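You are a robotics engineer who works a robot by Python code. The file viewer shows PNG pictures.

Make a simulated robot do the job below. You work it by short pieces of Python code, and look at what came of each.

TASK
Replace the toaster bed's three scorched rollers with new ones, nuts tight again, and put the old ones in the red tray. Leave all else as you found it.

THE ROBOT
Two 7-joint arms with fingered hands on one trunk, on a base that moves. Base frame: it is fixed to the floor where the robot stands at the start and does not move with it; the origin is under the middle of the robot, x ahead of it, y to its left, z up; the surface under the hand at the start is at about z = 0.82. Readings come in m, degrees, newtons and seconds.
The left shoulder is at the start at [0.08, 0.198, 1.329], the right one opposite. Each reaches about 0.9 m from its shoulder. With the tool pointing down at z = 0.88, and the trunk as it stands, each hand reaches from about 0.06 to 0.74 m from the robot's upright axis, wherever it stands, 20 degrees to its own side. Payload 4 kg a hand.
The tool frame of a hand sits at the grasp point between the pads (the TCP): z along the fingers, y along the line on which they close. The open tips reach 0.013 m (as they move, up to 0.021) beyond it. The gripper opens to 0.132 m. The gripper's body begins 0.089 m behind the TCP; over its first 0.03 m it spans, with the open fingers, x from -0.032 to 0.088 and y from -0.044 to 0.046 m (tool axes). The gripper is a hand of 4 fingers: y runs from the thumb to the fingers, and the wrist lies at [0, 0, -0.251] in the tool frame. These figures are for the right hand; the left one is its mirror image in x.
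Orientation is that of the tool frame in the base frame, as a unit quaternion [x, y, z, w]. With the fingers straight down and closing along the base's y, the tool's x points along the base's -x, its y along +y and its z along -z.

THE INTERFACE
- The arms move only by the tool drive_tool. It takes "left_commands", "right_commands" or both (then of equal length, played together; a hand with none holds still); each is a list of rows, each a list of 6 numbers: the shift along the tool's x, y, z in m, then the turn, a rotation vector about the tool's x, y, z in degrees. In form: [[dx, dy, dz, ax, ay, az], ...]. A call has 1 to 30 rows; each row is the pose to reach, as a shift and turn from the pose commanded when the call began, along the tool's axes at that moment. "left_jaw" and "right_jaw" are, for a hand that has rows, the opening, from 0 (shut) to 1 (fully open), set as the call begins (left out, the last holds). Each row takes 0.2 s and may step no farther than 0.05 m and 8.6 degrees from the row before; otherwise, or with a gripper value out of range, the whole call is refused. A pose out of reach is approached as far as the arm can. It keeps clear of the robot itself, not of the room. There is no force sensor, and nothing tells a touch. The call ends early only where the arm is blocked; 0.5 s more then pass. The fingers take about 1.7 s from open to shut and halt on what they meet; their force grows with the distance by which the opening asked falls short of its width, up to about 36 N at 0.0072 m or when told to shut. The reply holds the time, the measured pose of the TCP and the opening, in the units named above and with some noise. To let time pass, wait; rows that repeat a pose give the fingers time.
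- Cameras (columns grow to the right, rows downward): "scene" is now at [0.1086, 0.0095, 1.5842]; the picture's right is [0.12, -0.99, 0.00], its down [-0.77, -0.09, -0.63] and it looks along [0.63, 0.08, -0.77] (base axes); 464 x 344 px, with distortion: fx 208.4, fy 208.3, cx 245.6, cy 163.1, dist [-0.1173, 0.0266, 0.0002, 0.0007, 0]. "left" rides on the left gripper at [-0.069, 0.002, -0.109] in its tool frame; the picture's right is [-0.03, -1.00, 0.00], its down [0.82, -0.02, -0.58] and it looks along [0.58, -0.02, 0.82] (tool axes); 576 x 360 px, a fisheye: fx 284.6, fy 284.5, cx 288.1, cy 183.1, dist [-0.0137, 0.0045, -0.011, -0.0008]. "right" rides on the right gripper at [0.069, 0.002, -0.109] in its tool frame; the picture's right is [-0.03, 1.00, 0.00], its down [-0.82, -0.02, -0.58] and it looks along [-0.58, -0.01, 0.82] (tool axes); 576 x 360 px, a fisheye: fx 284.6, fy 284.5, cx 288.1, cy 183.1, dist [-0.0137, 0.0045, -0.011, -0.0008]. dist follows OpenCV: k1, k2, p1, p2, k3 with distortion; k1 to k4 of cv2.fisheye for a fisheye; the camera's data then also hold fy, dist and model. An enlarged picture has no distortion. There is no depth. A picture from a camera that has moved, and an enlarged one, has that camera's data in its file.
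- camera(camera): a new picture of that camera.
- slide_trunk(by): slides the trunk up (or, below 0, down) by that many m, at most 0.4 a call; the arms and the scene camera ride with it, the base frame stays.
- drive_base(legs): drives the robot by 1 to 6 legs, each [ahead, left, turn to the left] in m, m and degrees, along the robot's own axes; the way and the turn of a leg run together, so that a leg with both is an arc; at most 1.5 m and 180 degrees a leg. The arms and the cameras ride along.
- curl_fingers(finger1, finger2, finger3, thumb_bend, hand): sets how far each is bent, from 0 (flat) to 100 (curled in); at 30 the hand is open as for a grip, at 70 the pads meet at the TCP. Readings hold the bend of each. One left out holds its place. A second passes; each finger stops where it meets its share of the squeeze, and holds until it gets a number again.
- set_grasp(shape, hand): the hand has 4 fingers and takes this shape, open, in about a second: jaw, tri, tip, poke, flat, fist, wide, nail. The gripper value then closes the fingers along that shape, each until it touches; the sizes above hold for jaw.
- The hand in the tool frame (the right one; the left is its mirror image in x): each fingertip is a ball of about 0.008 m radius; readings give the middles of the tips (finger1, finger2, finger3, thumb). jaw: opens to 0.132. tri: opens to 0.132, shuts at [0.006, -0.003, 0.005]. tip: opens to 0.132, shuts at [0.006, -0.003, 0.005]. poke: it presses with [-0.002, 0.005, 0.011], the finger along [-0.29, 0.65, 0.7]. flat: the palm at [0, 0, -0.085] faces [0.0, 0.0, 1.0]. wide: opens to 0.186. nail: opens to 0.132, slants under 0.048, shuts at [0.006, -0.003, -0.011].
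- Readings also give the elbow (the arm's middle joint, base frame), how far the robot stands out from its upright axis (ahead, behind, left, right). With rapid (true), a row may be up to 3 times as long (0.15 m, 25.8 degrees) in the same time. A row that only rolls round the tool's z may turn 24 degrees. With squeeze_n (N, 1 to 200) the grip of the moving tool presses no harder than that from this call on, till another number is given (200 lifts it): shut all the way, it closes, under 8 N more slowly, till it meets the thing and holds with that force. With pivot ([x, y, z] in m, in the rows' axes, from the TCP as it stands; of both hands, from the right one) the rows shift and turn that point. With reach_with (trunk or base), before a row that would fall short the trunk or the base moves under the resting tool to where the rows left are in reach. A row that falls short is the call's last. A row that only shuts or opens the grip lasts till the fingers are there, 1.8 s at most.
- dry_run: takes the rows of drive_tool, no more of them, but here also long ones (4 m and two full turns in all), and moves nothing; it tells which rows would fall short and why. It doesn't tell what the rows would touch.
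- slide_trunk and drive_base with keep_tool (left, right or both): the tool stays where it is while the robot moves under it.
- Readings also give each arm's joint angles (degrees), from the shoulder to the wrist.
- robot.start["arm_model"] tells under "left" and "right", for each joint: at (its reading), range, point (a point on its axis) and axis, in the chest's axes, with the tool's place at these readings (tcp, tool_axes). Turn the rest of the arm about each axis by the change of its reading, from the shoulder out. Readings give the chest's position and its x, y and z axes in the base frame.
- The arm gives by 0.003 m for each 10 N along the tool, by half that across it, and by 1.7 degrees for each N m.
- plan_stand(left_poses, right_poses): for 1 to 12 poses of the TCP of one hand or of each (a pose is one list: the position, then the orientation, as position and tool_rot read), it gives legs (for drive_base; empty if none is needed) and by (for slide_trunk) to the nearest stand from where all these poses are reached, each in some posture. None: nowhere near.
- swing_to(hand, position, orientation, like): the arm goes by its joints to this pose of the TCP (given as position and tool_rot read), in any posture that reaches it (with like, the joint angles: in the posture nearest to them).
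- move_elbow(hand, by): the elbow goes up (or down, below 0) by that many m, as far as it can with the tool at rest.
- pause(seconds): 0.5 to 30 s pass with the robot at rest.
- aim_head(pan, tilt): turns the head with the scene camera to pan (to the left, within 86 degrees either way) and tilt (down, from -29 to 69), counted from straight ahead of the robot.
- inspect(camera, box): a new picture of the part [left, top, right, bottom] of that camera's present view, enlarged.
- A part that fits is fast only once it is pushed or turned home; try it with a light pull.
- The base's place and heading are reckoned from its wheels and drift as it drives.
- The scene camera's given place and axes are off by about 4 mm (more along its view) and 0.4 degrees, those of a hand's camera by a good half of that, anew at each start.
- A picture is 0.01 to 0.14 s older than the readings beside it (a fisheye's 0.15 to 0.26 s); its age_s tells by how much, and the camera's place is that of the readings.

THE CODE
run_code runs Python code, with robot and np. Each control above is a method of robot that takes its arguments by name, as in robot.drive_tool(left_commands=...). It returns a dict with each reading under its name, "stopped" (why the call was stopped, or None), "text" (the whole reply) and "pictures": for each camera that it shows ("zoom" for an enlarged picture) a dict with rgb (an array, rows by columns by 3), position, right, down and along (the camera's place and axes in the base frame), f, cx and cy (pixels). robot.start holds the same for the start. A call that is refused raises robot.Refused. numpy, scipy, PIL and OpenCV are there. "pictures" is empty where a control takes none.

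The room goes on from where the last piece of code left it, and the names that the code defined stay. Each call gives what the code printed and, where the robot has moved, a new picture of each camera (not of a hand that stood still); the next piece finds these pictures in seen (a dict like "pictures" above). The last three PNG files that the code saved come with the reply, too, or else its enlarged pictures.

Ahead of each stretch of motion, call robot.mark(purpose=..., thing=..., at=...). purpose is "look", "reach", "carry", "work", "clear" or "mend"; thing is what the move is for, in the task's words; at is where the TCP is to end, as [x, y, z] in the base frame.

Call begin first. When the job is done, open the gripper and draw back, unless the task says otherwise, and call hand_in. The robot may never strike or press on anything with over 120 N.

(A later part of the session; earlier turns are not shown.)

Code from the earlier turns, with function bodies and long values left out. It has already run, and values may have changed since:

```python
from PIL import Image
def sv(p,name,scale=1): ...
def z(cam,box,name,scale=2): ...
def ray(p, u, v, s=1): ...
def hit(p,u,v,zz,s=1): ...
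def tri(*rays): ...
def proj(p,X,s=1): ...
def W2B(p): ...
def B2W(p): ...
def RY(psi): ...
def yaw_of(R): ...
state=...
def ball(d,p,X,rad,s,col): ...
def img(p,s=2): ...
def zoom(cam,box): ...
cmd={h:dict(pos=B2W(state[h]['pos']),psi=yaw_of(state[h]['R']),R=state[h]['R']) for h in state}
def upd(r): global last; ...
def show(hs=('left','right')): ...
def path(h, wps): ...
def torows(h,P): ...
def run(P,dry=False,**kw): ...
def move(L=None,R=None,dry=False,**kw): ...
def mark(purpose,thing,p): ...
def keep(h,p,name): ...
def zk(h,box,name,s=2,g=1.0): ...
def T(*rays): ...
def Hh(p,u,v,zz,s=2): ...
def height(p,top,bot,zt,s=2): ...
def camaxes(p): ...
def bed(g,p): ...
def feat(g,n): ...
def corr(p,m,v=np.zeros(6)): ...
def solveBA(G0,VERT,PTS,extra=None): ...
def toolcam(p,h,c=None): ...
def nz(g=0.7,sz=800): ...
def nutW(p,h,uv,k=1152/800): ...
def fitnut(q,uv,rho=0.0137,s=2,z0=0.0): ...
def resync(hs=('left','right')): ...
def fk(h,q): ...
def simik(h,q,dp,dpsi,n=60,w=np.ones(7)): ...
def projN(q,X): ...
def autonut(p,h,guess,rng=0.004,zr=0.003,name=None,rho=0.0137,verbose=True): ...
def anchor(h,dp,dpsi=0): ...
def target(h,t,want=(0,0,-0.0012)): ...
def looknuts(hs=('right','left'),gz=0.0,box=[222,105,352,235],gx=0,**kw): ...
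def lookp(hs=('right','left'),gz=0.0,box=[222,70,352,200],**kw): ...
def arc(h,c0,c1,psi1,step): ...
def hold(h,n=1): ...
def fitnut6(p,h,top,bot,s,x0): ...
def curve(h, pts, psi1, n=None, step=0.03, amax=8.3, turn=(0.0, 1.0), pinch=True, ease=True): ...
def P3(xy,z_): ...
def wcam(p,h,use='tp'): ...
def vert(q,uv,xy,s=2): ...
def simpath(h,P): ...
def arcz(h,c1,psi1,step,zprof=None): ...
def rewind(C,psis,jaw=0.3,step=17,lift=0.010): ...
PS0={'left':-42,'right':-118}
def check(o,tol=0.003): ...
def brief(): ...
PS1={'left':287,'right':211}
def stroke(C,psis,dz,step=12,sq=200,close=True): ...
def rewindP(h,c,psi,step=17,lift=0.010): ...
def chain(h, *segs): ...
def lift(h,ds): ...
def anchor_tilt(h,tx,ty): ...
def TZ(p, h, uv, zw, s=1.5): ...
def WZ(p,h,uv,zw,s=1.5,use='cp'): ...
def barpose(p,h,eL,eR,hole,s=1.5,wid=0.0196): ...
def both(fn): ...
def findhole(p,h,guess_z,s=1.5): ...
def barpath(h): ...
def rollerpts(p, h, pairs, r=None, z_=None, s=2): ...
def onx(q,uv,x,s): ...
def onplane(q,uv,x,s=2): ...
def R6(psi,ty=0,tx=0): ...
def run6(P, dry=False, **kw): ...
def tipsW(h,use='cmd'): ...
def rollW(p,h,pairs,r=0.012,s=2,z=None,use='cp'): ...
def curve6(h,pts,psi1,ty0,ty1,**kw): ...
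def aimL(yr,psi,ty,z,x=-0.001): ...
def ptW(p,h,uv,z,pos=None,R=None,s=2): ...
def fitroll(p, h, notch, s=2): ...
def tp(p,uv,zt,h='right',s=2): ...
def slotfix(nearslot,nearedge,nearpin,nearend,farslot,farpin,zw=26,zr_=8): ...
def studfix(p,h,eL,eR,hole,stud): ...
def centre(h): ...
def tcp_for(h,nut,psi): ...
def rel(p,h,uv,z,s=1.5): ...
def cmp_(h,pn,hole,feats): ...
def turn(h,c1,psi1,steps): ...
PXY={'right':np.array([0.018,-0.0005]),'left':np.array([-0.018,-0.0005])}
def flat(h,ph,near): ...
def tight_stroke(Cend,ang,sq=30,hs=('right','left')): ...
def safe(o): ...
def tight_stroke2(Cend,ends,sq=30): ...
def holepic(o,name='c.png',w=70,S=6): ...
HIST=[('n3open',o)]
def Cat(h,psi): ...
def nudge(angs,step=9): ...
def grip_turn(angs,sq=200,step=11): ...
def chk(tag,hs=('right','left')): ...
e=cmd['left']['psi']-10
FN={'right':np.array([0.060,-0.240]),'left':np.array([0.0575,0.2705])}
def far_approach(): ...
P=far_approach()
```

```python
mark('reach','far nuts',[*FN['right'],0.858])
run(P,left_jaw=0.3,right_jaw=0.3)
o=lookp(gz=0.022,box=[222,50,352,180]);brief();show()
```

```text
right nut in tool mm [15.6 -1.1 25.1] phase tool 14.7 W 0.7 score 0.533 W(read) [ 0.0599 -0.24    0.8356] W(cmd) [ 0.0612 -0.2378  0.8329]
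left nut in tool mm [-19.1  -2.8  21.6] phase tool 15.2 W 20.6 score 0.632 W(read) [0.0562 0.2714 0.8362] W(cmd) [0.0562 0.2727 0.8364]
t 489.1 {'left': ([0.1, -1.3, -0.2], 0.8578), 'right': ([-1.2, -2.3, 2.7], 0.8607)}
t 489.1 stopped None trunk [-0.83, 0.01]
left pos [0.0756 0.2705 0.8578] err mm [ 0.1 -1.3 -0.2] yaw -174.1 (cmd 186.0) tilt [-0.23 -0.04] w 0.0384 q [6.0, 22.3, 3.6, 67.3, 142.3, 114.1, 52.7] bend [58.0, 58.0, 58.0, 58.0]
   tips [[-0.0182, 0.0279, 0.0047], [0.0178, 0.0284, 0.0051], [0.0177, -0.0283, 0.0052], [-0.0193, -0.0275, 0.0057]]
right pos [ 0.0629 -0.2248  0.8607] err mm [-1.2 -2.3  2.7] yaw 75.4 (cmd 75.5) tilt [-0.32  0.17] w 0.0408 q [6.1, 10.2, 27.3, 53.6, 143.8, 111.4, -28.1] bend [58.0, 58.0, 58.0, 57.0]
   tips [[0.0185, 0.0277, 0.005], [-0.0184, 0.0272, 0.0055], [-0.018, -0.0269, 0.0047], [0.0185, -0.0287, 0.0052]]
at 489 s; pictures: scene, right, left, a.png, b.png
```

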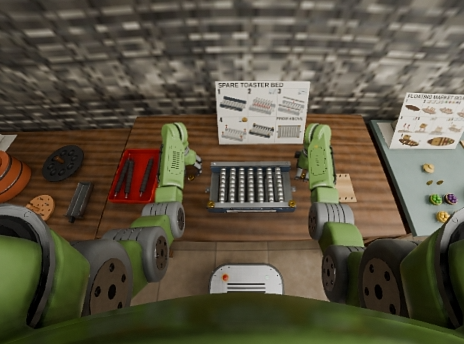

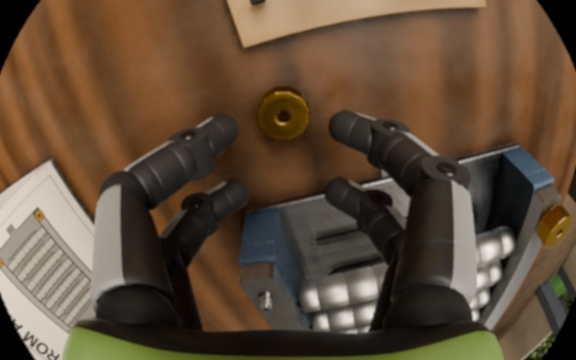

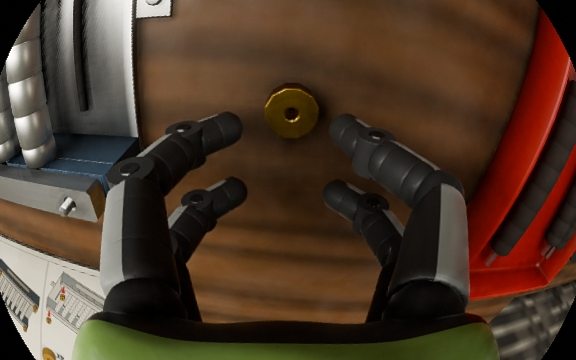

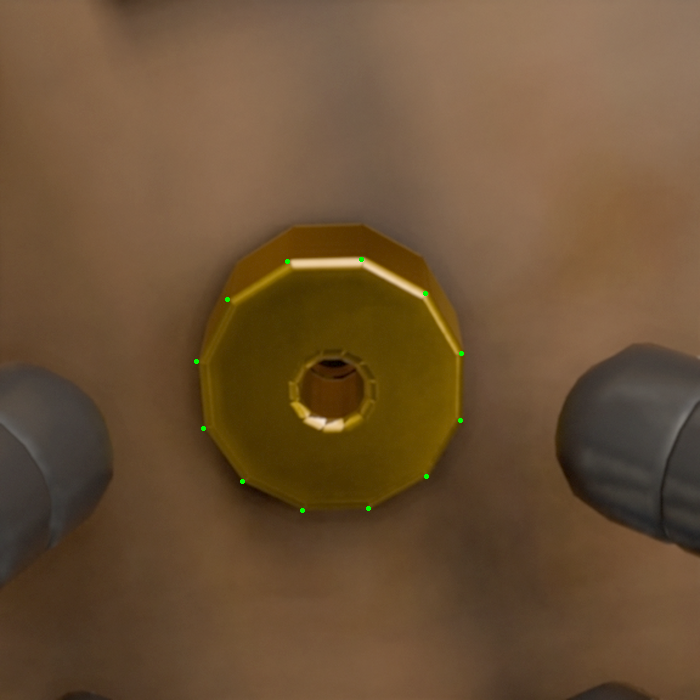

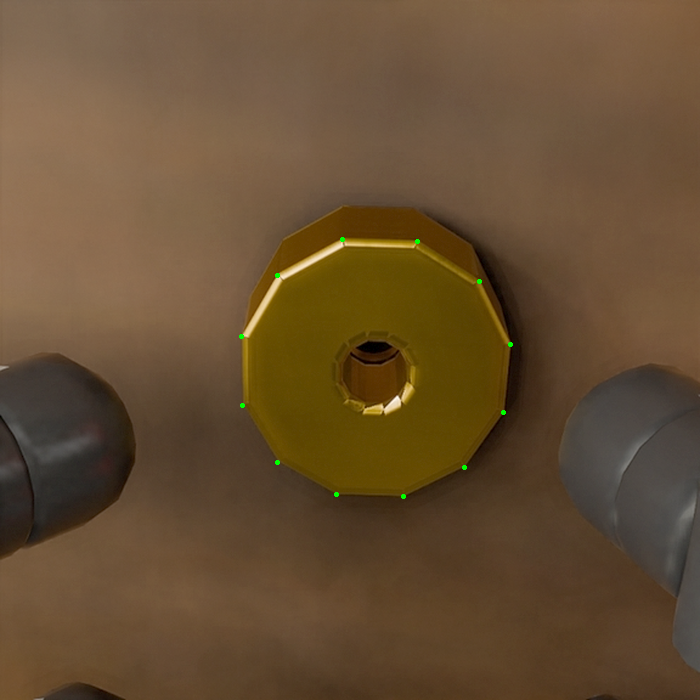

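```python
T={'right':np.array([*o['right']['Wc'][:2],0.8330]),'left':np.array([*o['left']['Wc'][:2],0.8348])}
P={}
for h in T:
    c=centre(h);a=cmd[h]['psi']
    P[h]=[(tcp_for(h,[*(c[:2]+(T[h][:2]-c[:2])*min(1,u*1.6)),c[2]+(T[h][2]-c[2])*u],a),a) for u in (0.35,0.7,0.92,1.0)]
mark('reach','far nuts',T['right'])
run(P)
o=lookp(gz=0.0);brief()
```

```text
right nut in tool mm [18.  -1.3  0.9] phase tool 14.7 W 0.7 score 0.515 W(read) [ 0.0589 -0.2403  0.8331] W(cmd) [ 0.062  -0.238   0.8321]
left nut in tool mm [-18.1  -0.7   0.4] phase tool 15.3 W 20.5 score 0.655 W(read) [0.0552 0.2713 0.8358] W(cmd) [0.056  0.2728 0.8344]
t 490.2 {'left': ([-0.9, -1.6, 1.3], 0.8361), 'right': ([-3.1, -2.3, 1.1], 0.8341)}
at 490 s; pictures: scene, right, left, a.png, b.png
```

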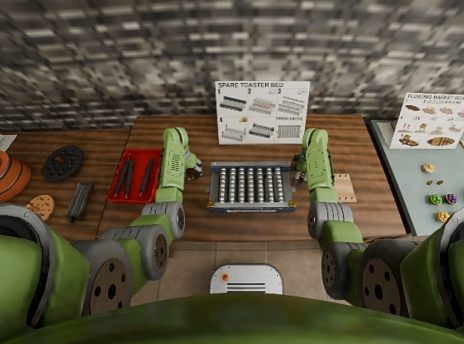

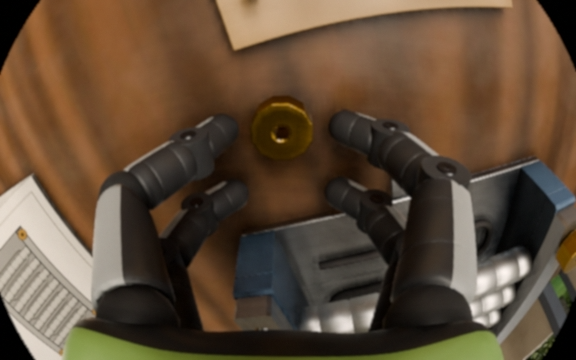

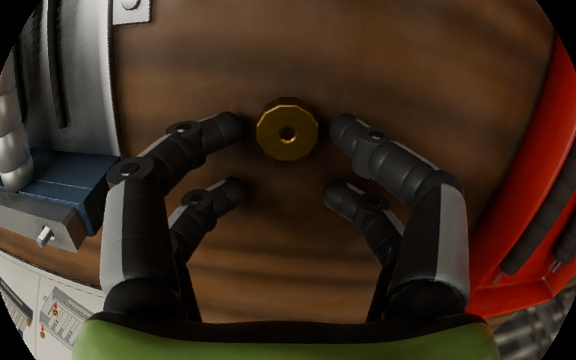

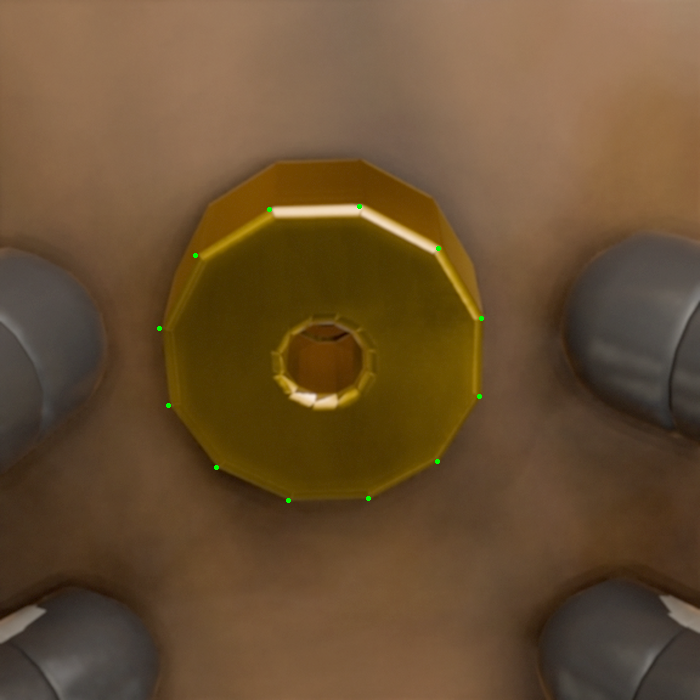

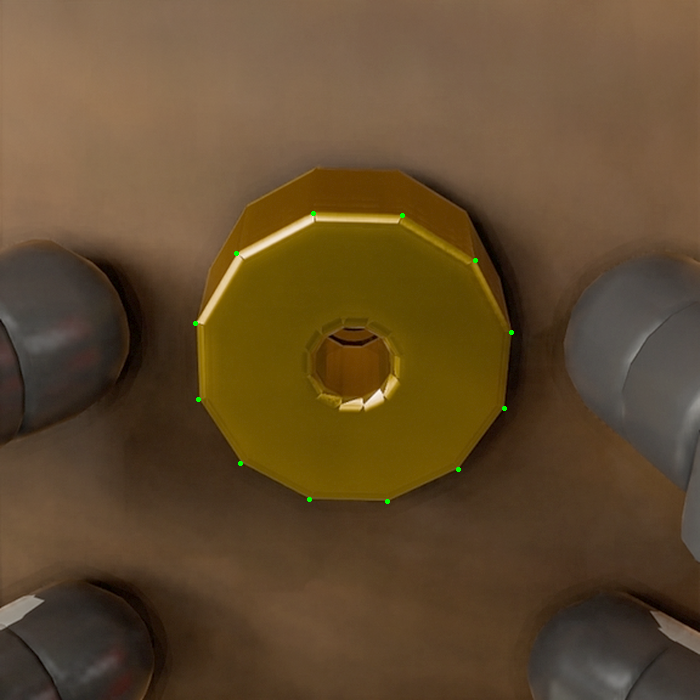

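```python
run({h:hold(h) for h in cmd},left_jaw=0,right_jaw=0,squeeze_n=24)
mark('carry','far nuts',[0.0937,-0.1567,0.932])
run({h:lift(h,[0.003,0.008,0.015]) for h in cmd})
o=lookp(gz=0.0);brief();print({h:state[h]['w'] for h in cmd})
```

```text
right nut in tool mm [17.9 -1.1 -0.4] phase tool 15.4 W 0.1 score 0.488 W(read) [ 0.0589 -0.2402  0.8342] W(cmd) [ 0.0618 -0.2378  0.8334]
left nut in tool mm [-17.2   1.6  -1.5] phase tool 15.0 W 20.9 score 0.650 W(read) [0.0574 0.2685 0.835 ] W(cmd) [0.0572 0.2706 0.8363]
t 493.0 {'left': ([0.2, -2.2, -1.3], 0.8335), 'right': ([-2.9, -2.4, 0.9], 0.8339)}
{'left': 0.0151, 'right': 0.0147}
at 493 s; pictures: scene, right, left, a.png, b.png
```

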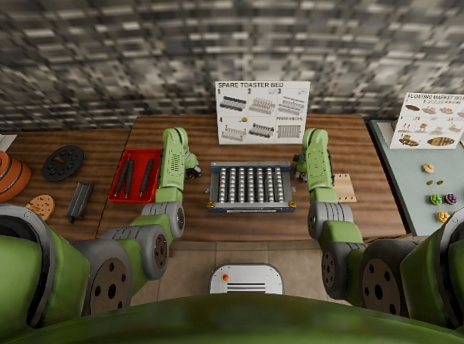

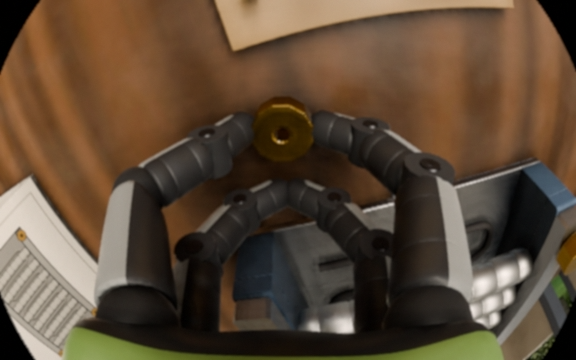

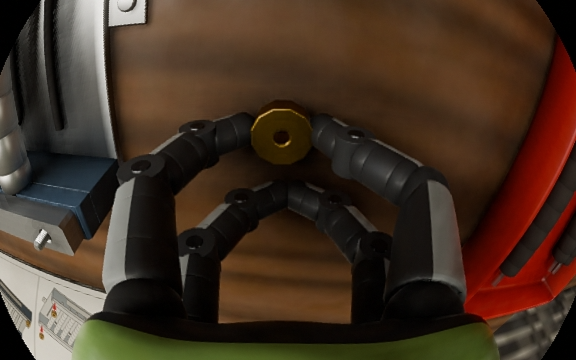

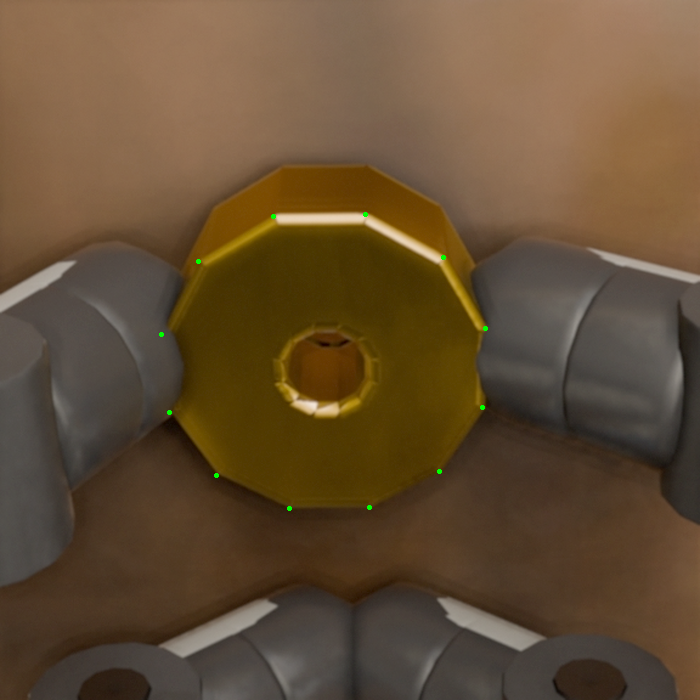

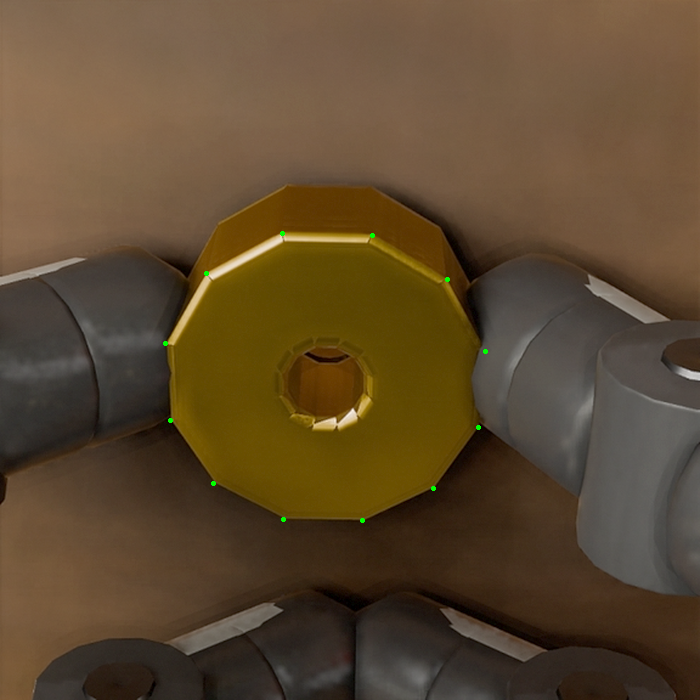

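```python
for h in o: PXY[h]=np.array(o[h]['t'][:2])
FS={'right':np.array([0.0957,-0.1547]),'left':np.array([0.0940,0.1615])}
def far_carry():
    P={}
    for h,z in (('right',0.933),('left',0.936)):
        c=centre(h);a0=cmd[h]['psi'];n=19
        zs=[0.003,0.009,0.02,0.036,0.054,0.071,0.085,0.095,0.101]
        rows=[]
        for i in range(1,n+1):
            zz=c[2]+zs[i-1] if i<=len(zs) else None
            if zz is None: zz=c[2]+0.104+(z-c[2]-0.104)*((i-len(zs))/(n-len(zs)))
            u=np.clip((i-6)/(n-6-1),0,1);s=3*u*u-2*u**3
            a=a0+(PS1[h]-a0)*np.clip((i-2.4)/(n-2.4),0,1)
            rows.append((tcp_for(h,[*(c[:2]+(FS[h]-c[:2])*s),zz],a),a))
        P[h]=rows
    return P
P=far_carry()
for h in P: print(h,[ (np.round(p,3).tolist(),round(float(a))) for p,a in P[h]])
run(P,dry=True)
for h in P:
    Q=simpath(h,P[h]);print(h,np.round(Q[-1]))
print([j['range'] for j in robot.start['arm_model']['right']['joints']] if 'joints' in robot.start['arm_model']['right'] else robot.start['arm_model']['right'].keys())
```

```text
right [([0.065, -0.22, 0.836], 76), ([0.065, -0.22, 0.842], 76), ([0.064, -0.22, 0.853], 80), ([0.061, -0.22, 0.869], 89), ([0.059, -0.22, 0.887], 97), ([0.056, -0.221, 0.904], 105), ([0.054, -0.22, 0.918], 113), ([0.054, -0.217, 0.928], 121), ([0.055, -0.212, 0.934], 129), ([0.057, -0.205, 0.937], 138), ([0.059, -0.197, 0.936], 146), ([0.062, -0.189, 0.936], 154), ([0.066, -0.181, 0.935], 162), ([0.069, -0.174, 0.935], 170), ([0.073, -0.168, 0.935], 178), ([0.076, -0.164, 0.934], 187), ([0.078, -0.162, 0.934], 195), ([0.08, -0.163, 0.933], 203), ([0.081, -0.165, 0.933], 211)]
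left [([0.074, 0.274, 0.838], 186), ([0.074, 0.274, 0.844], 186), ([0.074, 0.275, 0.855], 190), ([0.073, 0.277, 0.871], 196), ([0.073, 0.279, 0.889], 202), ([0.072, 0.28, 0.906], 208), ([0.071, 0.279, 0.92], 214), ([0.072, 0.275, 0.93], 220), ([0.074, 0.267, 0.936], 226), ([0.076, 0.257, 0.939], 232), ([0.079, 0.245, 0.938], 238), ([0.082, 0.232, 0.938], 244), ([0.084, 0.219, 0.938], 250), ([0.087, 0.207, 0.937], 257), ([0.089, 0.196, 0.937], 263), ([0.09, 0.187, 0.937], 269), ([0.09, 0.181, 0.937], 275), ([0.089, 0.178, 0.936], 281), ([0.087, 0.177, 0.936], 287)]
every row is in reach
left fingertips at the last pose, as now bent (base frame): [[0.896, 0.326, 0.931], [0.876, 0.36, 0.931], [0.867, 0.36, 0.931], [0.86, 0.322, 0.931]]
right fingertips at the last pose, as now bent (base frame): [[0.813, -0.002, 0.93], [0.775, -0.001, 0.929], [0.772, 0.008, 0.929], [0.803, 0.034, 0.93]]
right [  -1.    4.   51.   41.  139.  120. -161.]
left [ -5.  25.   4.  77. 130. 135. 152.]
dict_keys(['at', 'range', 'point', 'axis', 'slides', 'tcp', 'tool_axes'])
at 493 s; pictures: scene
```

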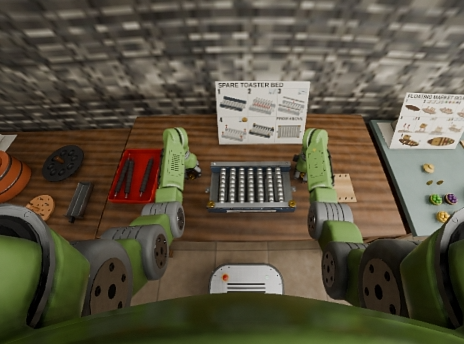

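```python
for h in P:
    print(h,robot.start['arm_model'][h]['range'])
    PP=P[h]+[(tcp_for(h,[*FS[h],0.898],PS1[h]),PS1[h])]+[(tcp_for(h,[*FS[h],0.898],a),a) for a in np.linspace(PS1[h],PS0[h],28)]
    Q=simpath(h,PP);print(np.round(Q[[19,26,33,40,47]]))
```

```text
right [[-107.0, 107.0], [-66.0, 124.0], [-26.0, 95.0], [2.0, 147.0], [-164.0, 164.0], [-164.0, 164.0], [-172.0, 172.0]]
[[  -1.    6.   45.   41.  143.  113. -157.]
 [  -4.    9.   37.   48.  141.  116.  -83.]
 [  -4.   19.   25.   50.  141.  116.    2.]
 [  -1.   23.   17.   55.  141.  117.   84.]
 [  -0.   20.   14.   65.  137.  123.  165.]]
left [[-107.0, 107.0], [-66.0, 124.0], [-26.0, 95.0], [2.0, 147.0], [-164.0, 164.0], [-164.0, 164.0], [-172.0, 172.0]]
[[  -5.   27.   -0.   74.  137.  124.  159.]
 [  -5.   30.    1.   66.  139.  120.   89.]
 [  -8.   29.    4.   63.  140.  119.    7.]
 [  -9.   21.   12.   66.  138.  122.  -80.]
 [  -6.   16.   19.   62.  138.  121. -168.]]
at 493 s; pictures: none, as the robot has not moved
```

```python
mark('carry','far nuts',[*FS['right'],0.933])
run(P)
o=lookp(gz=0.0);brief()
ref={h:zk(h,[222,45,352,175],n,s=1.5,g=0.7) for h,n in (('right','a.png'),('left','b.png'))}
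```

```text
right nut in tool mm [17.9 -0.6 -0.2] phase tool 15.3 W 15.6 score 0.596 W(read) [ 0.093  -0.157   0.9354] W(cmd) [ 0.096  -0.1551  0.9332]
left nut in tool mm [-16.8   1.6  -0.8] phase tool 15.2 W 2.0 score 0.580 W(read) [0.0936 0.1619 0.9361] W(cmd) [0.0939 0.1619 0.9368]
t 497.4 {'left': ([-0.3, 0.0, -0.8], 0.9352), 'right': ([-3.0, -1.9, 2.2], 0.9352)}
at 497 s; pictures: scene, right, left, a.png, b.png
```

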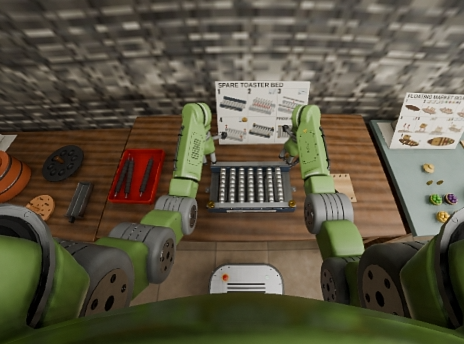

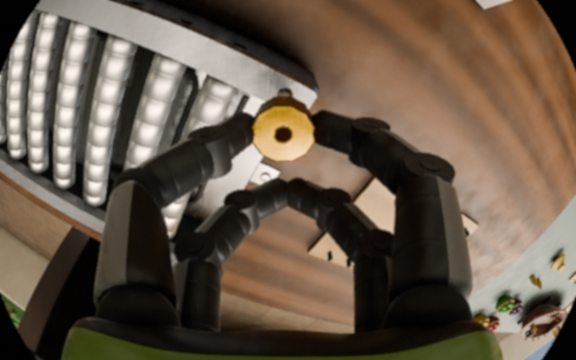

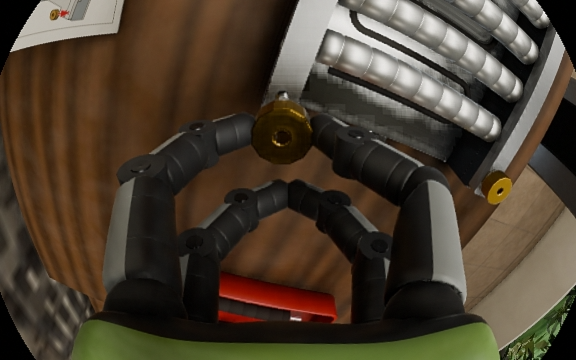

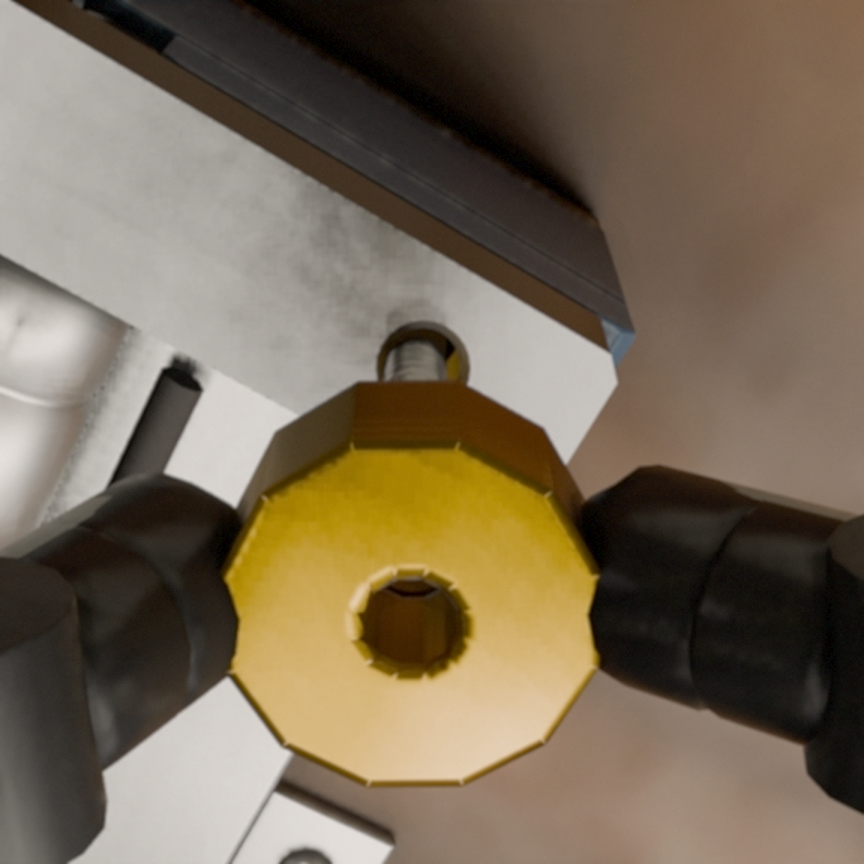

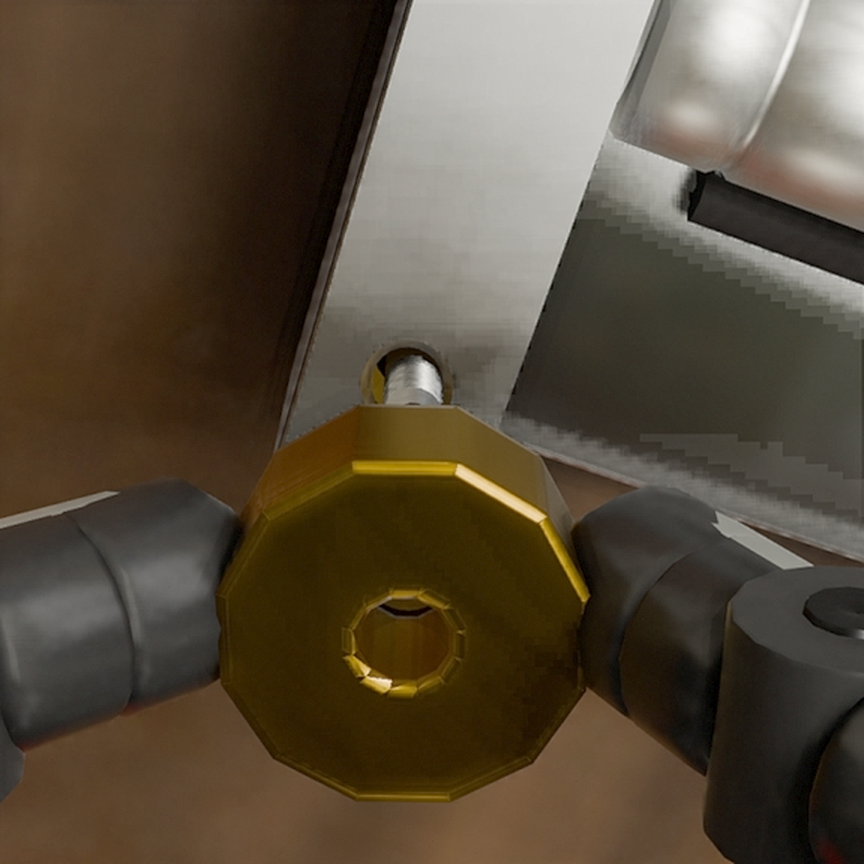

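```python
for h in o: PXY[h]=np.array(o[h]['t'][:2])
for h,uv in (('right',(423,366)),('left',(407,385))):
    print(h,'hole rel nut',np.round(rel(ref[h],h,uv,0.880),2),'centre',centre(h), 'hole width',np.linalg.norm(rel(ref[h],h,(uv[0]+46,uv[1]),0.880)-rel(ref[h],h,(uv[0]-46,uv[1]),0.880)))
    print('  z sens',np.round(rel(ref[h],h,uv,0.881),2))
print('bar width left',rel(ref['left'],'left',(340,230),0.880),rel(ref['left'],'left',(557,280),0.880))
print('bar width right',rel(ref['right'],'right',(300,171),0.880),rel(ref['right'],'right',(130,325),0.880))
for h,n in (('right','a.png'),('left','b.png')):
    img(ref[h],1.5).crop((340,300,500,460)).resize((800,800),Image.LANCZOS).point(lambda v:int(255*(v/255)**0.7)).save(n)
```

```text
right hole rel nut [1.09 0.21] centre [ 0.096  -0.1551  0.933 ] hole width 8.902194814749157
  z sens [1.34 0.36]
left hole rel nut [ 0.59 -0.48] centre [0.0939 0.1619 0.936 ] hole width 9.002181540082397
  z sens [ 0.68 -0.77]
bar width left [ 11.0618 -12.3153] [ -9.7994 -14.5886]
bar width right [10.9043 18.4518] [-9.2606 26.4179]
at 497 s; pictures: a.png, b.png
```

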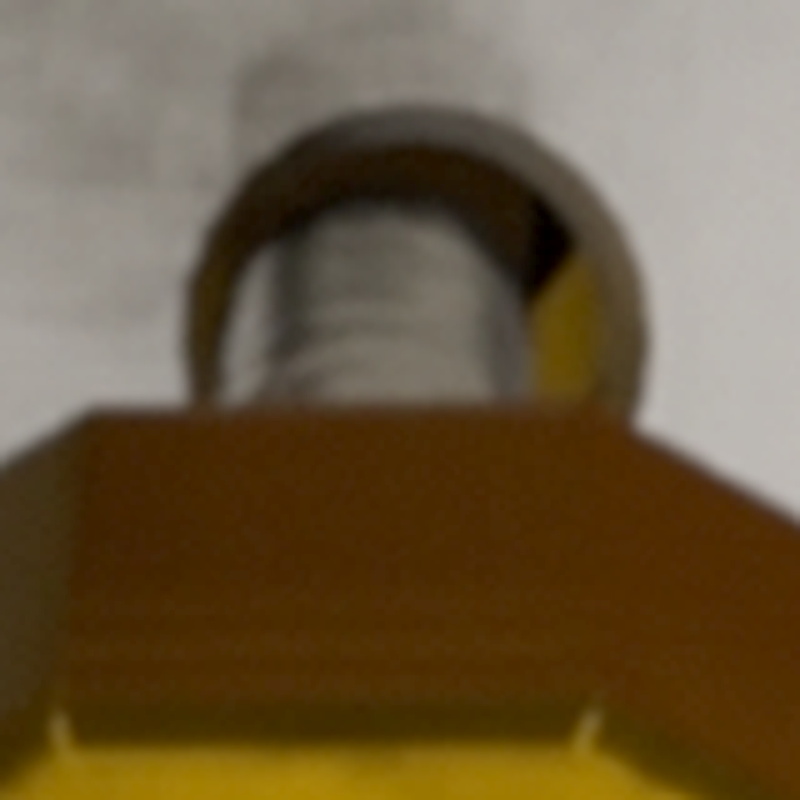

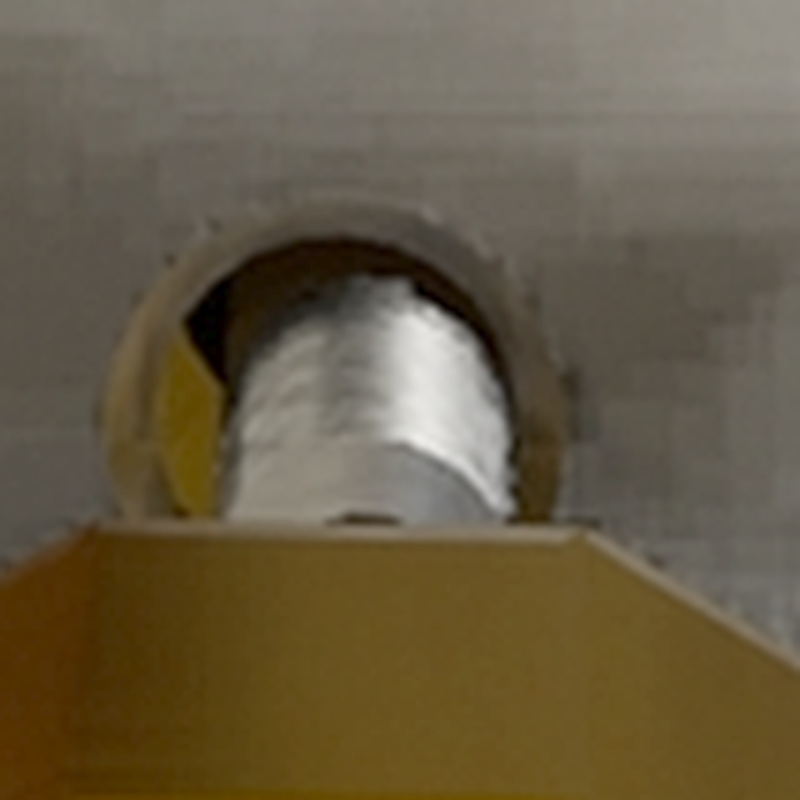

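```python
D={'right':np.array([0.3,0.55])/1000,'left':np.array([-0.2,-0.14])/1000};Z={'right':0.906,'left':0.9085}
P={}
for h in D:
    c=centre(h);a=cmd[h]['psi']
    P[h]=[(tcp_for(h,[*(c[:2]+D[h]*min(1,2*u)),c[2]+(Z[h]-c[2])*u],a),a) for u in (0.3,0.65,0.9,1.0)]
mark('carry','far nuts',[*FS['right'],0.898])
run(P);brief()
pn={h:zk(h,[222,45,352,175],n,s=1.5,g=0.7) for h,n in (('right','a.png'),('left','b.png'))}
```

```text
t 498.7 {'left': ([-1.7, -0.1, -1.1], 0.9074), 'right': ([-2.1, -1.9, 1.4], 0.9074)}
at 499 s; pictures: scene, right, left, a.png, b.png
```

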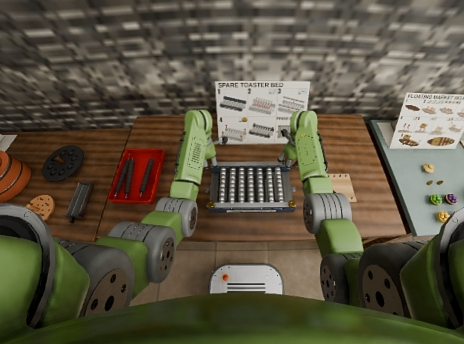

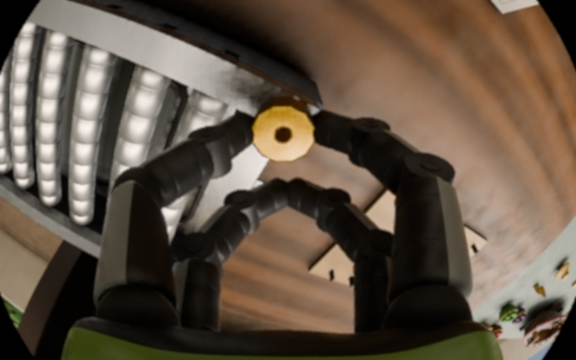

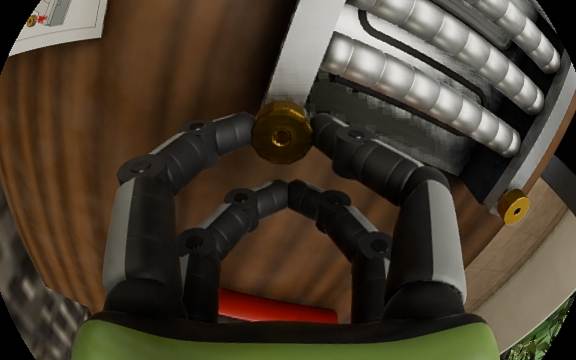

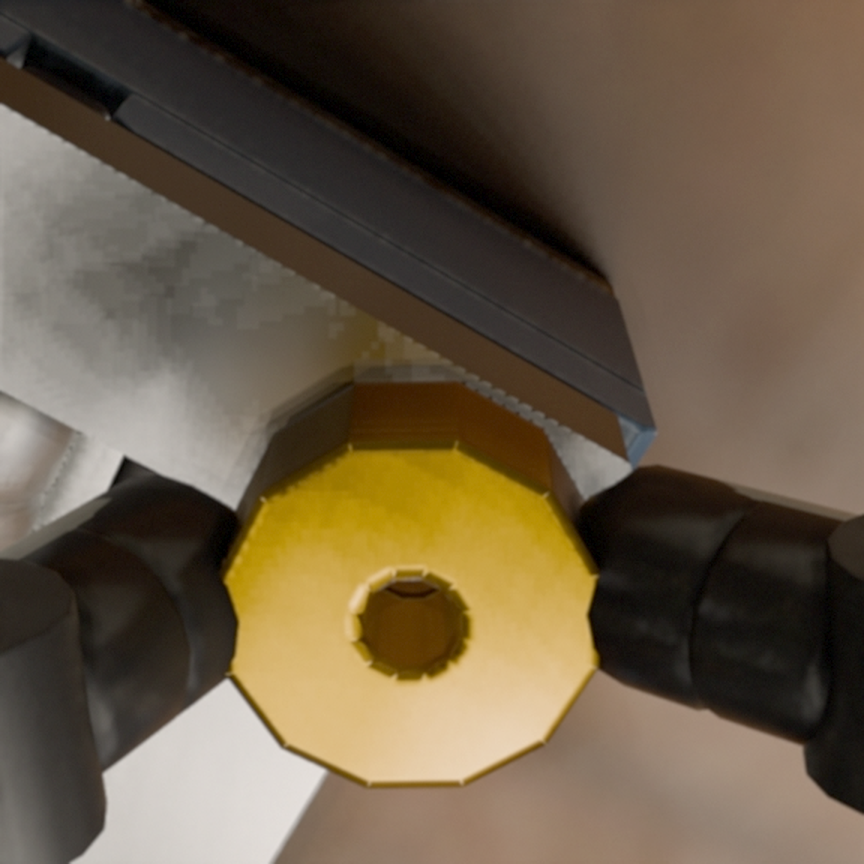

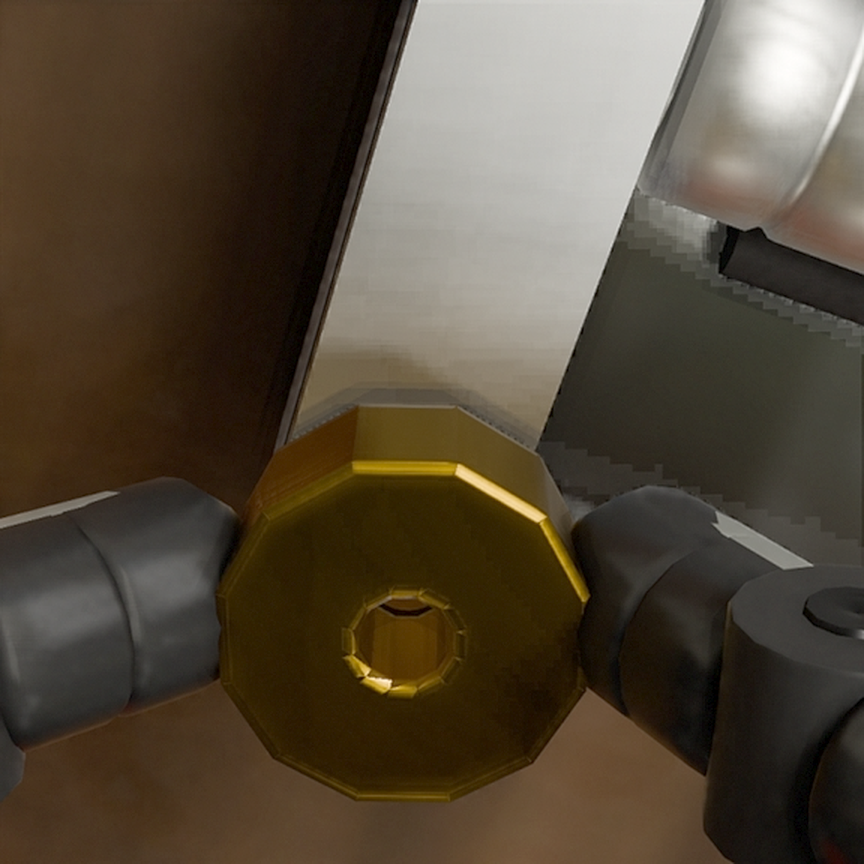

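```python
cmp_('right',pn['right'],(416,370),[('wall corner',[(634,332)],[(656,432)],0.872),('bar corner',[(611,351)],[(630,462)],0.880),('foot',[(596,218)],[(612,290)],0.82),('slot',[(163,52)],[(117,120)],0.872)])
print('ref stud right',rel(ref['right'],'right',(416,370),0.88),'left',rel(ref['left'],'left',(414,384),0.88))
cmp_('left',pn['left'],(414,384),[('elem',[(690,220),(697,172)],[(720,273),(727,228)],0.835),('bar edges(x only)',[(412,0),(283,445),(655,0),(505,415)],[(418,0),(291,440),(702,0),(537,448)],0.880),('roller corner',[(614,134)],[(640,188)],0.865)])
```

```text
right wall corner stud rel. nut now [-0.7  0.8]
right bar corner stud rel. nut now [-0.8  0.7]
right foot stud rel. nut now [-1.5 -0.2]
right slot stud rel. nut now [-0.6 -0. ]
ref stud right [0.384  0.6036] left [-0.0464 -0.7855]
left elem stud rel. nut now [ 1.  -1.1]
left bar edges(x only) stud rel. nut now [ 0.6 -6.8]
left roller corner stud rel. nut now [ 0.8 -1.4]
at 499 s; pictures: none, as the robot has not moved
```

```python
D={'right':np.array([-0.7,0.5])/1000,'left':np.array([0.7,-0.8])/1000};Z={'right':0.8972,'left':0.8992}
P={}
for h in D:
    c=centre(h);a=cmd[h]['psi']
    P[h]=[(tcp_for(h,[*(c[:2]+D[h]),c[2]+(Z[h]-c[2])*u],a),a) for u in (0.08,0.25,0.5,0.75,1.0)]
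run(P)
o=lookp(gz=-0.002);brief();HIST.append(('f0',o));holepic(o,w=55,S=10)
```

```text
right nut in tool mm [18.2 -0.2 -0.7] phase tool 15.5 W 15.4 score 0.587 W(read) [ 0.0931 -0.1559  0.9016] W(cmd) [ 0.096  -0.1543  0.8979]
left nut in tool mm [-16.7   1.3  -1.2] phase tool 13.8 W 3.2 score 0.572 W(read) [0.0934 0.161  0.8994] W(cmd) [0.094  0.1609 0.9004]
t 500.2 {'left': ([-0.6, 0.1, -1.1], 0.8981), 'right': ([-2.9, -1.6, 3.6], 0.9008)}
at 500 s; pictures: scene, right, left, a.png, b.png, c.png
```

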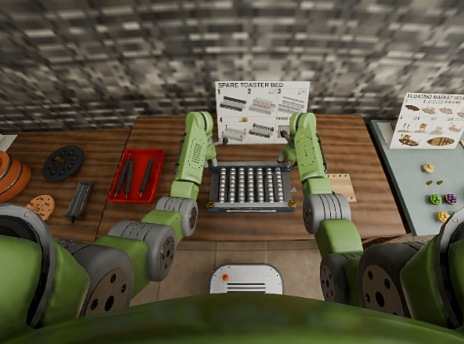

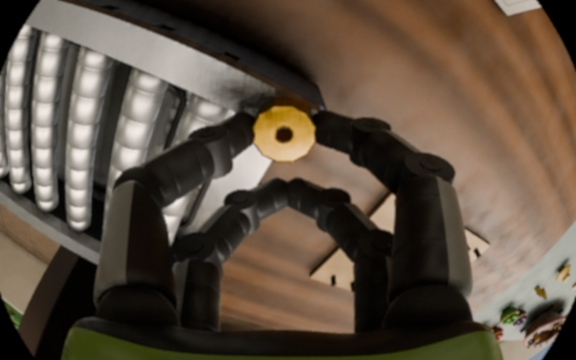

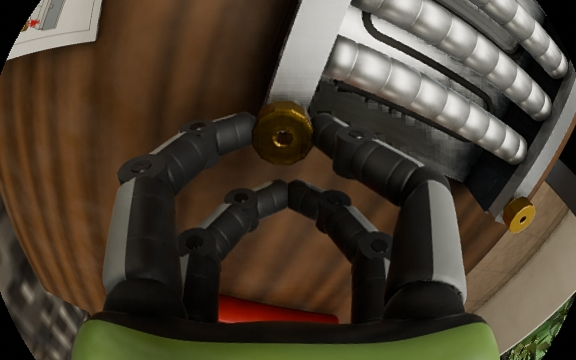

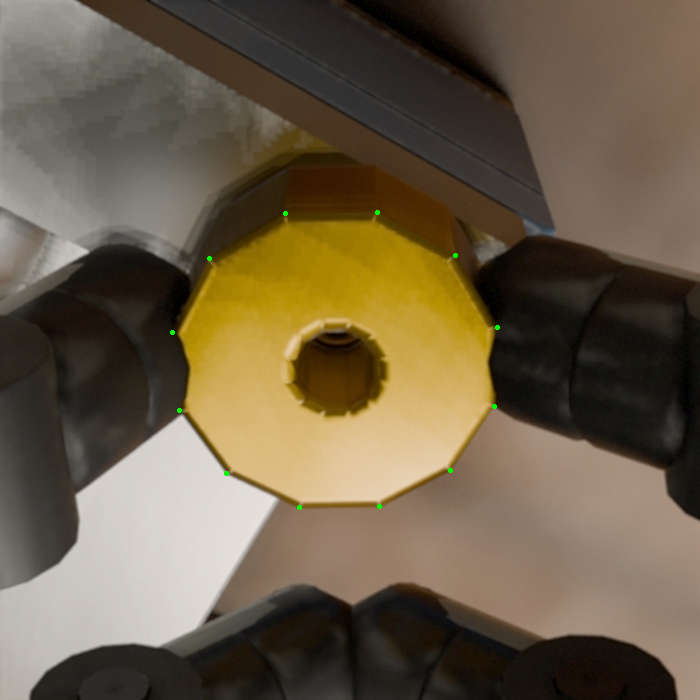

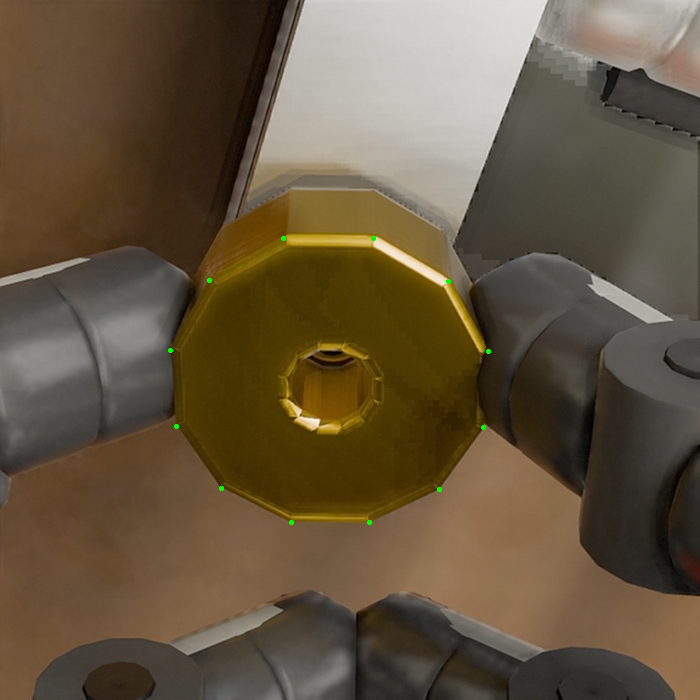

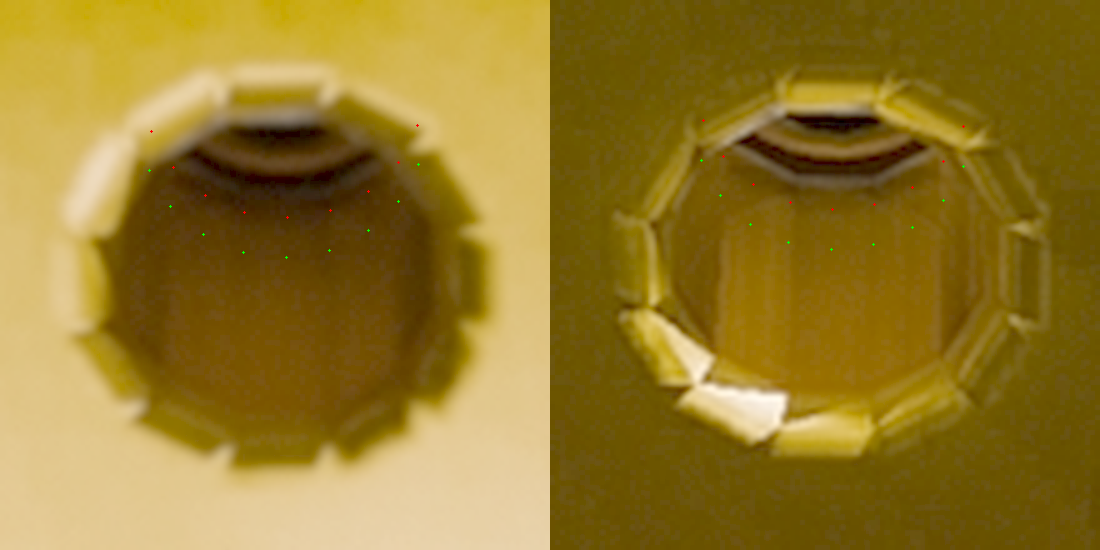

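```python
for h in o: PXY[h]=np.array(o[h]['t'][:2])
F1={h:centre(h) for h in cmd}
F0={'right':np.r_[F1['right'][:2]+[-0.0003,-0.0003],0.8975],'left':np.r_[F1['left'][:2]+[0,0.0],0.8992]}
P={h:turn(h,F0[h],PS0[h],[5,8,8,9,10,11]+[12.5]*21+[10,6]) for h in cmd}
txt=robot.dry_run(**{h+'_commands':torows(h,v) for h,v in P.items()})['text'];print(txt[:300])
if txt.startswith('every row'):
    mark('work','far nuts',F0['right'])
    run(P,rapid=True)
    o=chk('f1');holepic(o,w=55,S=10);print({h:state[h]['q'] for h in cmd})
```

```text
every row is in reach
left fingertips at the last pose, as now bent (base frame): [[0.894, 0.334, 0.895], [0.859, 0.354, 0.895], [0.852, 0.348, 0.895], [0.864, 0.312, 0.895]]
right fingertips at the last pose, as now bent (base frame): [[0.821, 0.005, 0.894], [0.788, -0.014, 0.893], [0.781, -0.008, 
right nut in tool mm [16.8  0.   0.9] phase tool 14.2 W 17.3 score 0.650 W(read) [ 0.0935 -0.1575  0.8975] W(cmd) [ 0.0952 -0.1559  0.8966]
left nut in tool mm [-16.4   1.4  -1.2] phase tool 14.6 W 3.4 score 0.554 W(read) [0.0942 0.1603 0.9006] W(cmd) [0.0939 0.1612 0.9004]
t 506.5 {'left': ([0.3, -0.9, 0.1], 0.8993), 'right': ([-1.8, -1.6, 0.8], 0.8983)}
{'right': (0.0147, -118.5, -118.0), 'left': (0.014, -42.0, -42.0)}
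{'left': [-5.9, 13.6, 25.3, 58.9, 138.9, 120.8, -167.1], 'right': [-0.2, 18.5, 15.7, 64.9, 137.8, 122.9, 165.7]}
at 506 s; pictures: scene, right, left, a.png, b.png, c.png
```

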